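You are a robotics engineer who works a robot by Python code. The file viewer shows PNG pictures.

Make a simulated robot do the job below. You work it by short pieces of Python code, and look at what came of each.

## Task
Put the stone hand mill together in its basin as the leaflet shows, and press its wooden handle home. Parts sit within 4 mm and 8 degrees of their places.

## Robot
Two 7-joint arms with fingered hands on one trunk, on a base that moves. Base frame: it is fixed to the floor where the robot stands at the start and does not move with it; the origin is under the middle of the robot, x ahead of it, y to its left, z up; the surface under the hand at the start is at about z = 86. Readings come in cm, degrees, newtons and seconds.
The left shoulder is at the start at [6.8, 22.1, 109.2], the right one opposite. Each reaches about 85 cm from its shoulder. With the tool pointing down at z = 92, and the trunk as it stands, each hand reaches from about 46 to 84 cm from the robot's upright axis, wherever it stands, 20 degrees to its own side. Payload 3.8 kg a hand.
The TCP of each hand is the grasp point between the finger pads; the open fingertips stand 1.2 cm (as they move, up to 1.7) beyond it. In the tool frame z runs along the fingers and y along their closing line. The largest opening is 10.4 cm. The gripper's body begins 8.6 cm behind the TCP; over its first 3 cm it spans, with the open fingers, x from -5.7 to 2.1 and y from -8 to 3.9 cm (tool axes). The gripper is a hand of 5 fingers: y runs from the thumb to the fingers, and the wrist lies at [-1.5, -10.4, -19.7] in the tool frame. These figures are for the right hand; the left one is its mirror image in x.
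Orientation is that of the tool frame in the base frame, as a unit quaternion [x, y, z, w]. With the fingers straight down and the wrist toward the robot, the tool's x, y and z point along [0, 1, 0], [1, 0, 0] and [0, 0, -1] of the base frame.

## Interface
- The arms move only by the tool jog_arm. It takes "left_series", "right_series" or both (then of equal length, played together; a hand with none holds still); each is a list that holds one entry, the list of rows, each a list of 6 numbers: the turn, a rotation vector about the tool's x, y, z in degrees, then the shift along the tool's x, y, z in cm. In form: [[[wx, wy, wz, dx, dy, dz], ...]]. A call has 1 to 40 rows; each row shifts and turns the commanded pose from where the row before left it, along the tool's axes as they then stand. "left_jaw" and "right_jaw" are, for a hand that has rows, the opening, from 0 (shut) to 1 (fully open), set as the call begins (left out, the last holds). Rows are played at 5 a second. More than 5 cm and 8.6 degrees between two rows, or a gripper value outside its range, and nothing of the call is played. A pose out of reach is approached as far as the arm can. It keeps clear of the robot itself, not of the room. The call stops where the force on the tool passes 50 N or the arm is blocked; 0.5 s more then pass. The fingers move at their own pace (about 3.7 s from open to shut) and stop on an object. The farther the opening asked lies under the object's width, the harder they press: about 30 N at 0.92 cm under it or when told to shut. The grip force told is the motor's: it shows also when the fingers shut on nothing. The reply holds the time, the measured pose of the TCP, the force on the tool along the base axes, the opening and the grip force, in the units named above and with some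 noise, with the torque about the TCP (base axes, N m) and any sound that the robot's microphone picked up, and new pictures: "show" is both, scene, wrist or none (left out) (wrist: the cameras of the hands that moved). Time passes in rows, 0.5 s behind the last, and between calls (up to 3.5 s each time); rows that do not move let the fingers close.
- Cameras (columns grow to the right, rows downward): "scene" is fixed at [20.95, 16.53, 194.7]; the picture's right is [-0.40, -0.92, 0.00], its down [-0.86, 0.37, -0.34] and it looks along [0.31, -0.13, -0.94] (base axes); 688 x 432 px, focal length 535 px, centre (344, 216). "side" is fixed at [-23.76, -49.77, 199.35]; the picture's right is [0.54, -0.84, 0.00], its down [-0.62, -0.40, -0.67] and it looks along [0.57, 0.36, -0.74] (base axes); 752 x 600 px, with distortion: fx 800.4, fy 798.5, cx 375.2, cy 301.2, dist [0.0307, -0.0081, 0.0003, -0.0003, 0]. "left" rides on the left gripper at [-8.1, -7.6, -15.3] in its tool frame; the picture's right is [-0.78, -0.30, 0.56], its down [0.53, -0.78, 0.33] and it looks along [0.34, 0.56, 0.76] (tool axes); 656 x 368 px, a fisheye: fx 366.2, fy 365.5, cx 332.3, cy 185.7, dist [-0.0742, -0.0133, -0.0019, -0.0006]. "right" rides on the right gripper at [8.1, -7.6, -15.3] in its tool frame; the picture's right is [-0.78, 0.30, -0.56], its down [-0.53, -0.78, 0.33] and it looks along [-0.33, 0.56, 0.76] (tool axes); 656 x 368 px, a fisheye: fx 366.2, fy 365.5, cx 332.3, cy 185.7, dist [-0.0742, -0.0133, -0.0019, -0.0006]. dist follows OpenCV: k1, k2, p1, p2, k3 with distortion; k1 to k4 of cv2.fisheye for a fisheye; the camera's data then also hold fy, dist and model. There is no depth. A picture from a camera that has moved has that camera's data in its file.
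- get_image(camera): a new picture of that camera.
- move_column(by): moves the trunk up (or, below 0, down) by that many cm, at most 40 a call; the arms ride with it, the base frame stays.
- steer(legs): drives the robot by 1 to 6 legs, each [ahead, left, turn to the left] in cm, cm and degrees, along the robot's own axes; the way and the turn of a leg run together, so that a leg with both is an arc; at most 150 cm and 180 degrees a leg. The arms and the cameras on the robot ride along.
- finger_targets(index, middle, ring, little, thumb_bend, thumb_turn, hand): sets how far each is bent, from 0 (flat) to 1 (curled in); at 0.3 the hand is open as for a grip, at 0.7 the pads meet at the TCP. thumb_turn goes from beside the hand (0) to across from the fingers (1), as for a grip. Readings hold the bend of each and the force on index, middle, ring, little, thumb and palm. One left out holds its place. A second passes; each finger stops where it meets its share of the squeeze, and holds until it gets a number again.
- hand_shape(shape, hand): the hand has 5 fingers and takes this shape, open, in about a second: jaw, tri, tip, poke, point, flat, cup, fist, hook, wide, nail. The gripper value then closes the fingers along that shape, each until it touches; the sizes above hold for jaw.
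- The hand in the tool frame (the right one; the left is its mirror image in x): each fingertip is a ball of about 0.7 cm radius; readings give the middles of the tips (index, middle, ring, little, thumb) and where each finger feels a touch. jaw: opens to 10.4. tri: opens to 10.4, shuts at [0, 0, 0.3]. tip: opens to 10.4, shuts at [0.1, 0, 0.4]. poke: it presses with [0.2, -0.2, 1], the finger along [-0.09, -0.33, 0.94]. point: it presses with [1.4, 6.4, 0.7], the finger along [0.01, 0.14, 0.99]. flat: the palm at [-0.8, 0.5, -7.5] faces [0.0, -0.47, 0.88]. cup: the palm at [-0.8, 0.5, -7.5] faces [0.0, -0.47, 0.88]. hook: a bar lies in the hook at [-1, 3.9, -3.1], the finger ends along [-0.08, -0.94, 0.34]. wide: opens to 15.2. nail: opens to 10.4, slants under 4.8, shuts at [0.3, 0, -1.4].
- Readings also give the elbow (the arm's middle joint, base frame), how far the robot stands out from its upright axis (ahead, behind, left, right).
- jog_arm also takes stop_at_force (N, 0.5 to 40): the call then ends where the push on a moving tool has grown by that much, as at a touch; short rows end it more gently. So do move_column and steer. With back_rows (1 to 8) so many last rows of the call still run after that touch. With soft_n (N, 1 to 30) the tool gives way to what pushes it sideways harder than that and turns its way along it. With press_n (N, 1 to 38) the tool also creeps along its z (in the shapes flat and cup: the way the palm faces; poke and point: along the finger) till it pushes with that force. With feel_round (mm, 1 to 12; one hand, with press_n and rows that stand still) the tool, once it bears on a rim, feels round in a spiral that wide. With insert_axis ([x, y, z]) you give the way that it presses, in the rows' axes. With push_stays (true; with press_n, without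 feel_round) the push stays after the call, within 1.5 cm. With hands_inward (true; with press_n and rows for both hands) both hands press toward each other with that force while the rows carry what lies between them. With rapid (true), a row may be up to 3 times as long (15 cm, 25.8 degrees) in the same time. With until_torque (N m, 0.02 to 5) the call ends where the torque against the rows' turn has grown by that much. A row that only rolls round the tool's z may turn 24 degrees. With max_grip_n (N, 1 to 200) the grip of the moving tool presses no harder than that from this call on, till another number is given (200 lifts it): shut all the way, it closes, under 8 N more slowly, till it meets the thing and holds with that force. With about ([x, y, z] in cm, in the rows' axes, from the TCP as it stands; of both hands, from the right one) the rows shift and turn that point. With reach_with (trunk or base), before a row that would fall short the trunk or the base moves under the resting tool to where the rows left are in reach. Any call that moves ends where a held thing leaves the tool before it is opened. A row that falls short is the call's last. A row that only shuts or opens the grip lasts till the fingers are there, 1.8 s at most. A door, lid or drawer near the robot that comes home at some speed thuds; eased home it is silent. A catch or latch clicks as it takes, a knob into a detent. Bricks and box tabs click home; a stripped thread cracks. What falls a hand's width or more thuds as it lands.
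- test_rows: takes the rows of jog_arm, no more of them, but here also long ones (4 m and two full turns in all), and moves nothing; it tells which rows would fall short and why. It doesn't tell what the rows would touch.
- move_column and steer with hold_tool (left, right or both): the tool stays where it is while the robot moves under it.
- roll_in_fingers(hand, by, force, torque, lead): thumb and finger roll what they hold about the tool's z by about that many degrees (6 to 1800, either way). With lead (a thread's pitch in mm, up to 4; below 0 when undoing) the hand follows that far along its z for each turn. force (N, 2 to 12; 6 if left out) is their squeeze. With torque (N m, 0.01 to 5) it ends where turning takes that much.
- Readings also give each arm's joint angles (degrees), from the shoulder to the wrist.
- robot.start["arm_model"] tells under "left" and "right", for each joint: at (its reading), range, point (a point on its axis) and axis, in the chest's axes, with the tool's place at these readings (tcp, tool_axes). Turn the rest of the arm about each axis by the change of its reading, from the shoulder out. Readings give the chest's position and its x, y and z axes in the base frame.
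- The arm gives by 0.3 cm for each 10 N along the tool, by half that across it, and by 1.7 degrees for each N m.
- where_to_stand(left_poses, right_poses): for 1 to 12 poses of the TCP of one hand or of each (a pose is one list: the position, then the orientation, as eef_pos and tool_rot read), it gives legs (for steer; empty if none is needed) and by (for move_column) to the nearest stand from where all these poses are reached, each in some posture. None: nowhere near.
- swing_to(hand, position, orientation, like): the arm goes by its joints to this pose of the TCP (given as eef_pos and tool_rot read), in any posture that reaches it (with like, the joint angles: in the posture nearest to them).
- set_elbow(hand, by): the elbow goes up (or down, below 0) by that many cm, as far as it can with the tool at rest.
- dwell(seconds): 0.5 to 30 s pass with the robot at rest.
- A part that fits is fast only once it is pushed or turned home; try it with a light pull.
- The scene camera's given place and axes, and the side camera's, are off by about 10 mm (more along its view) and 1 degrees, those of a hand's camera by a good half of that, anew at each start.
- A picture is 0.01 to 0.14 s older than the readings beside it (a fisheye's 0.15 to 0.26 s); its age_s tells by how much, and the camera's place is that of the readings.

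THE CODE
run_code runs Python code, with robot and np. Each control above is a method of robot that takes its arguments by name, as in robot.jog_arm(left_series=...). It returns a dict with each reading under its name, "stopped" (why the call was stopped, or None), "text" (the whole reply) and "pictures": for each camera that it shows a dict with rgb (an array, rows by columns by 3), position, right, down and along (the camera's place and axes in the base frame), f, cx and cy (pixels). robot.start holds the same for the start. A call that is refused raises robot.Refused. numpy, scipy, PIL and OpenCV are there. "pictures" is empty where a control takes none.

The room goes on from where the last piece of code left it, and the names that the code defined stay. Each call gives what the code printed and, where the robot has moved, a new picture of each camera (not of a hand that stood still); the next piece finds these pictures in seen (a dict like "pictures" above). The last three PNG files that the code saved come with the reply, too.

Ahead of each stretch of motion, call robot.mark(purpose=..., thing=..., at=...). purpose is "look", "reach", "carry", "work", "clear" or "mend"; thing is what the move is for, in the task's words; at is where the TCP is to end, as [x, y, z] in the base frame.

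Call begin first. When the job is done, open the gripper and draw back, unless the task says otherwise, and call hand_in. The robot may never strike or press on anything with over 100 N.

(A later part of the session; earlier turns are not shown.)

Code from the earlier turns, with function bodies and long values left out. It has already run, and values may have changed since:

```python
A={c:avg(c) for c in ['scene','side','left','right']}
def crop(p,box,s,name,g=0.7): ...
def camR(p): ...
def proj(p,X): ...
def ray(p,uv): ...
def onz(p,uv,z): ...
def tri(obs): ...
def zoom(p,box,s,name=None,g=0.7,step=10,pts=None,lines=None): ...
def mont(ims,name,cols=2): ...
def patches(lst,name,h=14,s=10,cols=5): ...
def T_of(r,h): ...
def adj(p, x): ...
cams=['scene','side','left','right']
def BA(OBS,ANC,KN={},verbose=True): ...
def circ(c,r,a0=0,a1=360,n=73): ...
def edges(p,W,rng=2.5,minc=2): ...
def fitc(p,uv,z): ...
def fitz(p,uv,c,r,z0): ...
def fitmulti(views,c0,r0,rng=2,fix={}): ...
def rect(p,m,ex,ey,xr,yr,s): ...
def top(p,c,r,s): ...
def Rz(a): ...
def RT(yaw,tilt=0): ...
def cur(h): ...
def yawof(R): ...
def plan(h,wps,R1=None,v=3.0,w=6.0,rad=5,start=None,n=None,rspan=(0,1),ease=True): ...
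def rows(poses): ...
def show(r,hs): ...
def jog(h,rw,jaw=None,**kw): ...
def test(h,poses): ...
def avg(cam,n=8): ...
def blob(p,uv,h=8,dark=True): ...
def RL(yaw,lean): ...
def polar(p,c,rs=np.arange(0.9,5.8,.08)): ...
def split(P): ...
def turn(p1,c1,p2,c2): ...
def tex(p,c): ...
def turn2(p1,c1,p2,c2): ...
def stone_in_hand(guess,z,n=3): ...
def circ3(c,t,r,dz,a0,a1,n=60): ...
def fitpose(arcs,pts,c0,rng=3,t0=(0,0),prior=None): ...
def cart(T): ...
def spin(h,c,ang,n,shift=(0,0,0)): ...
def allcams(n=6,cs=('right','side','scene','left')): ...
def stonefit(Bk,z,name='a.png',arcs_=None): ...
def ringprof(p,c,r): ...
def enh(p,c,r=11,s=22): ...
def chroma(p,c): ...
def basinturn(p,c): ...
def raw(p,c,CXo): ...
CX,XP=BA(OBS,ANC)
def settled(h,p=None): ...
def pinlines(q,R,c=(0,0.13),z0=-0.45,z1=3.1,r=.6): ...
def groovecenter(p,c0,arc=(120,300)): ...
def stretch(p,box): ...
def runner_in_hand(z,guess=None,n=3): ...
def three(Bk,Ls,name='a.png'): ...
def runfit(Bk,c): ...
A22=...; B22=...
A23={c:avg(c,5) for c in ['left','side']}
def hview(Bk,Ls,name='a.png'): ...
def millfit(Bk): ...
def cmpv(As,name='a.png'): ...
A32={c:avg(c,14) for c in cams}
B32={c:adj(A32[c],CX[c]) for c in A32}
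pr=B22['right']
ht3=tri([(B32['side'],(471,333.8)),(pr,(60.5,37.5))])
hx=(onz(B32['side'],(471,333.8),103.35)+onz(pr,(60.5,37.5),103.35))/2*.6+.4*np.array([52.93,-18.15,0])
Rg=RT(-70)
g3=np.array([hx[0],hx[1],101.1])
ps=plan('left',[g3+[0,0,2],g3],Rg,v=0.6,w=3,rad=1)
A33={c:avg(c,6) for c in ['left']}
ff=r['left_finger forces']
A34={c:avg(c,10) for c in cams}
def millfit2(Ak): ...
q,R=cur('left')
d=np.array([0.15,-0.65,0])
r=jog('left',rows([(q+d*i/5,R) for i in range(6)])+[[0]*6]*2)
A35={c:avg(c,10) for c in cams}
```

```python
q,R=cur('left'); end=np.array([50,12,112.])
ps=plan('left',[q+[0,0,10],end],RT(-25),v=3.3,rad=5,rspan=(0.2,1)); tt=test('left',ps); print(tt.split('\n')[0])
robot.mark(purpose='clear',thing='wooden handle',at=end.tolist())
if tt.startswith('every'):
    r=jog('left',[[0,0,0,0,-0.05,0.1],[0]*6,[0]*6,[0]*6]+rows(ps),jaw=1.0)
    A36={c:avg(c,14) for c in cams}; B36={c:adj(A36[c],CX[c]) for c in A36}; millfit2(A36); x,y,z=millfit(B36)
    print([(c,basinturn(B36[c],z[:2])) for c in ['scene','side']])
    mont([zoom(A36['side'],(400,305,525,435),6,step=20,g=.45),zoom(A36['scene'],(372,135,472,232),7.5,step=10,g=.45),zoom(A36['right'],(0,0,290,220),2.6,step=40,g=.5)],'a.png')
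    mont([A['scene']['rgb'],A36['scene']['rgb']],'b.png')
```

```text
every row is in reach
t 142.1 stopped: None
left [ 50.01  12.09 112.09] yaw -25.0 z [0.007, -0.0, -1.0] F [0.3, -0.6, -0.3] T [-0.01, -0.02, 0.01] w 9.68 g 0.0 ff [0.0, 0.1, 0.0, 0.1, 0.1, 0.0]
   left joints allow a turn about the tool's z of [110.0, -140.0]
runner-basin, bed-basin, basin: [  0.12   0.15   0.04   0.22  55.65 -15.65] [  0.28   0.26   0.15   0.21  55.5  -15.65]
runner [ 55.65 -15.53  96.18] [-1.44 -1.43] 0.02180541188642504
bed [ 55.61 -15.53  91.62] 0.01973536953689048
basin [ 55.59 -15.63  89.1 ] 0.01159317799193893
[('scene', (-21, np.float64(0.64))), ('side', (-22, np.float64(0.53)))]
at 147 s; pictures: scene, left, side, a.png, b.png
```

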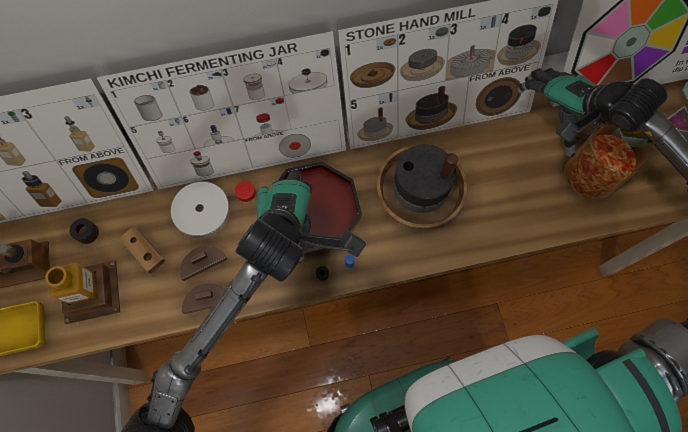

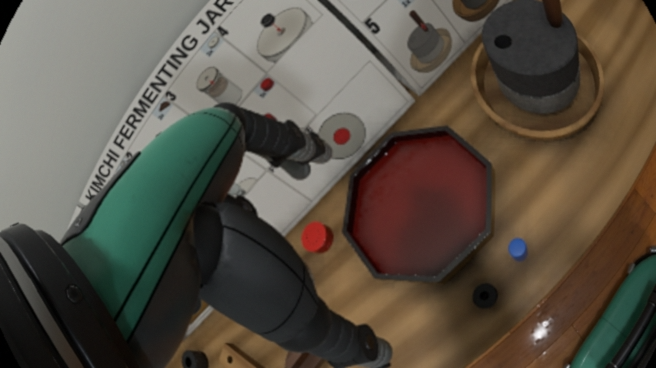

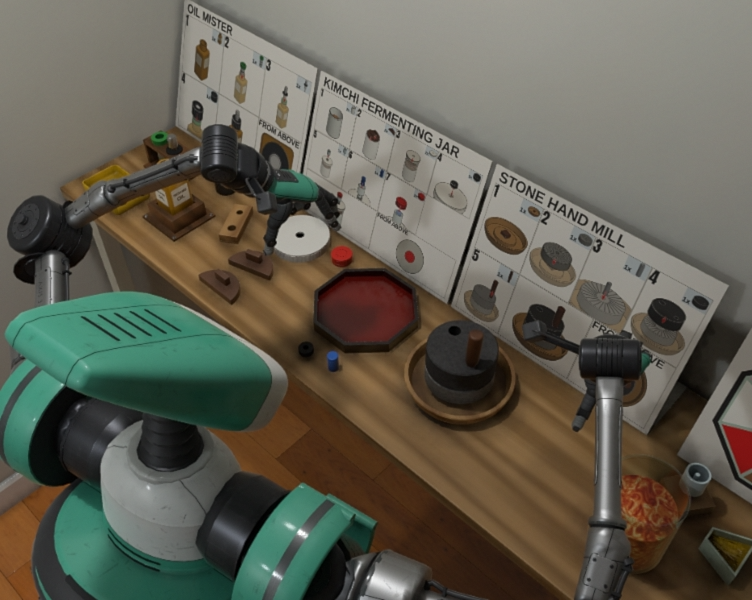

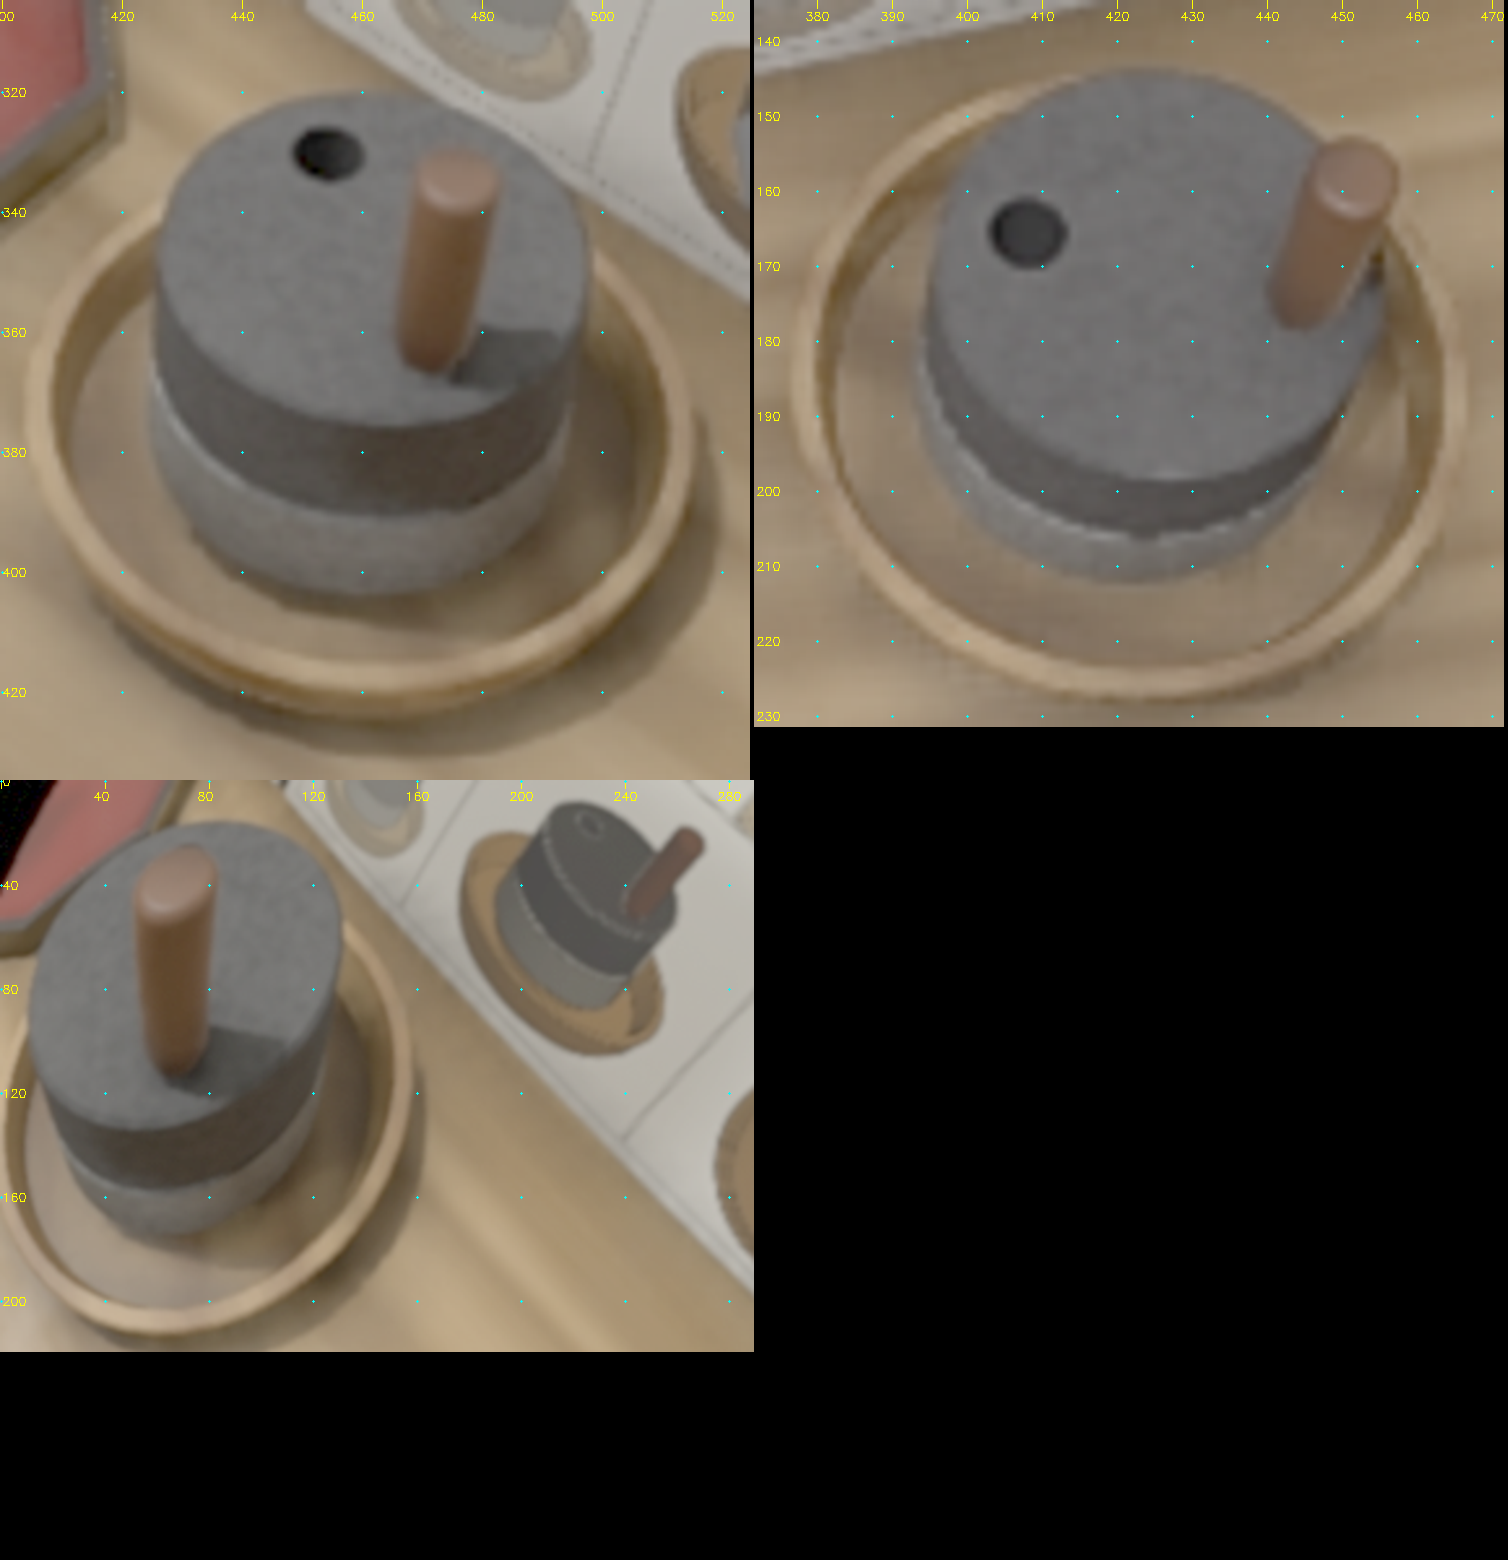

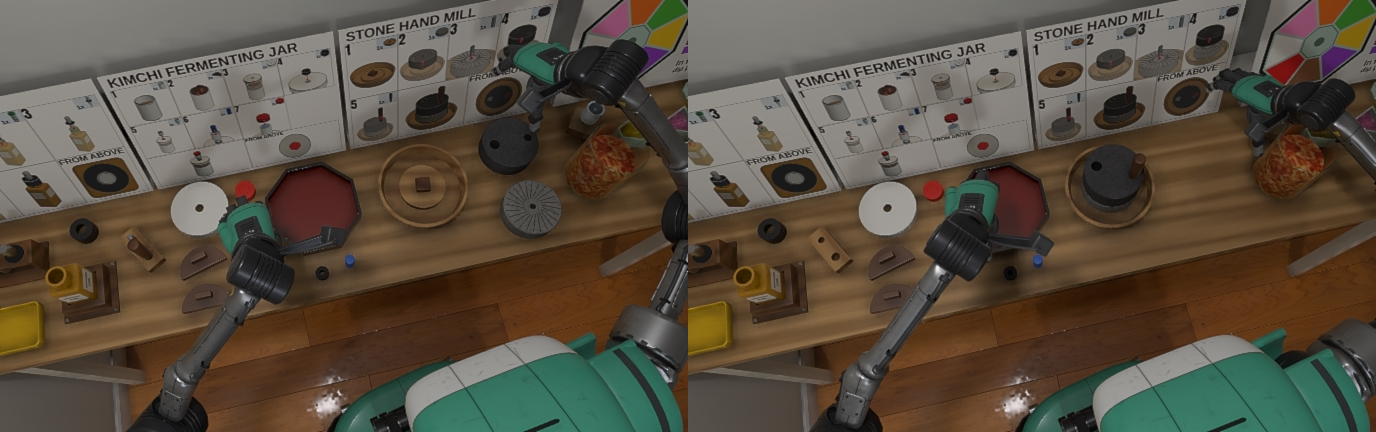

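```python
t_=tri([(B36['side'],(475.8,334.5)),(B36['scene'],(451.7,158))])[0]
f_=tri([(B36['side'],blob(B36['side'],(454.3,330.2),9)),(B36['scene'],blob(B36['scene'],(408,165.6),8))])[0]
b_=tri([(B36['side'],(471.2,363.4)),(B36['scene'],(444.7,174.7))])[0]
print('top',t_,'base',b_,'feed',f_,'height',t_[2]-f_[2],'lean',np.degrees(np.arctan2(np.linalg.norm((t_-b_)[:2]),(t_-b_)[2])),'yaw',np.degrees(np.arctan2(*(b_-f_)[[1,0]])),'centre',f_+(b_-f_)*3.6/7.4)
```

```text
top [ 53.23 -18.64 103.66] base [ 53.21 -18.54  96.29] feed [ 57.93 -12.75  96.29] height 7.373524844480826 lean 0.7738447089446042 yaw -129.1572442064213 centre [ 55.63 -15.57  96.29]
at 147 s; pictures: none, as the robot has not moved
```

Request:
hand_in()

```text
Handed in.
```

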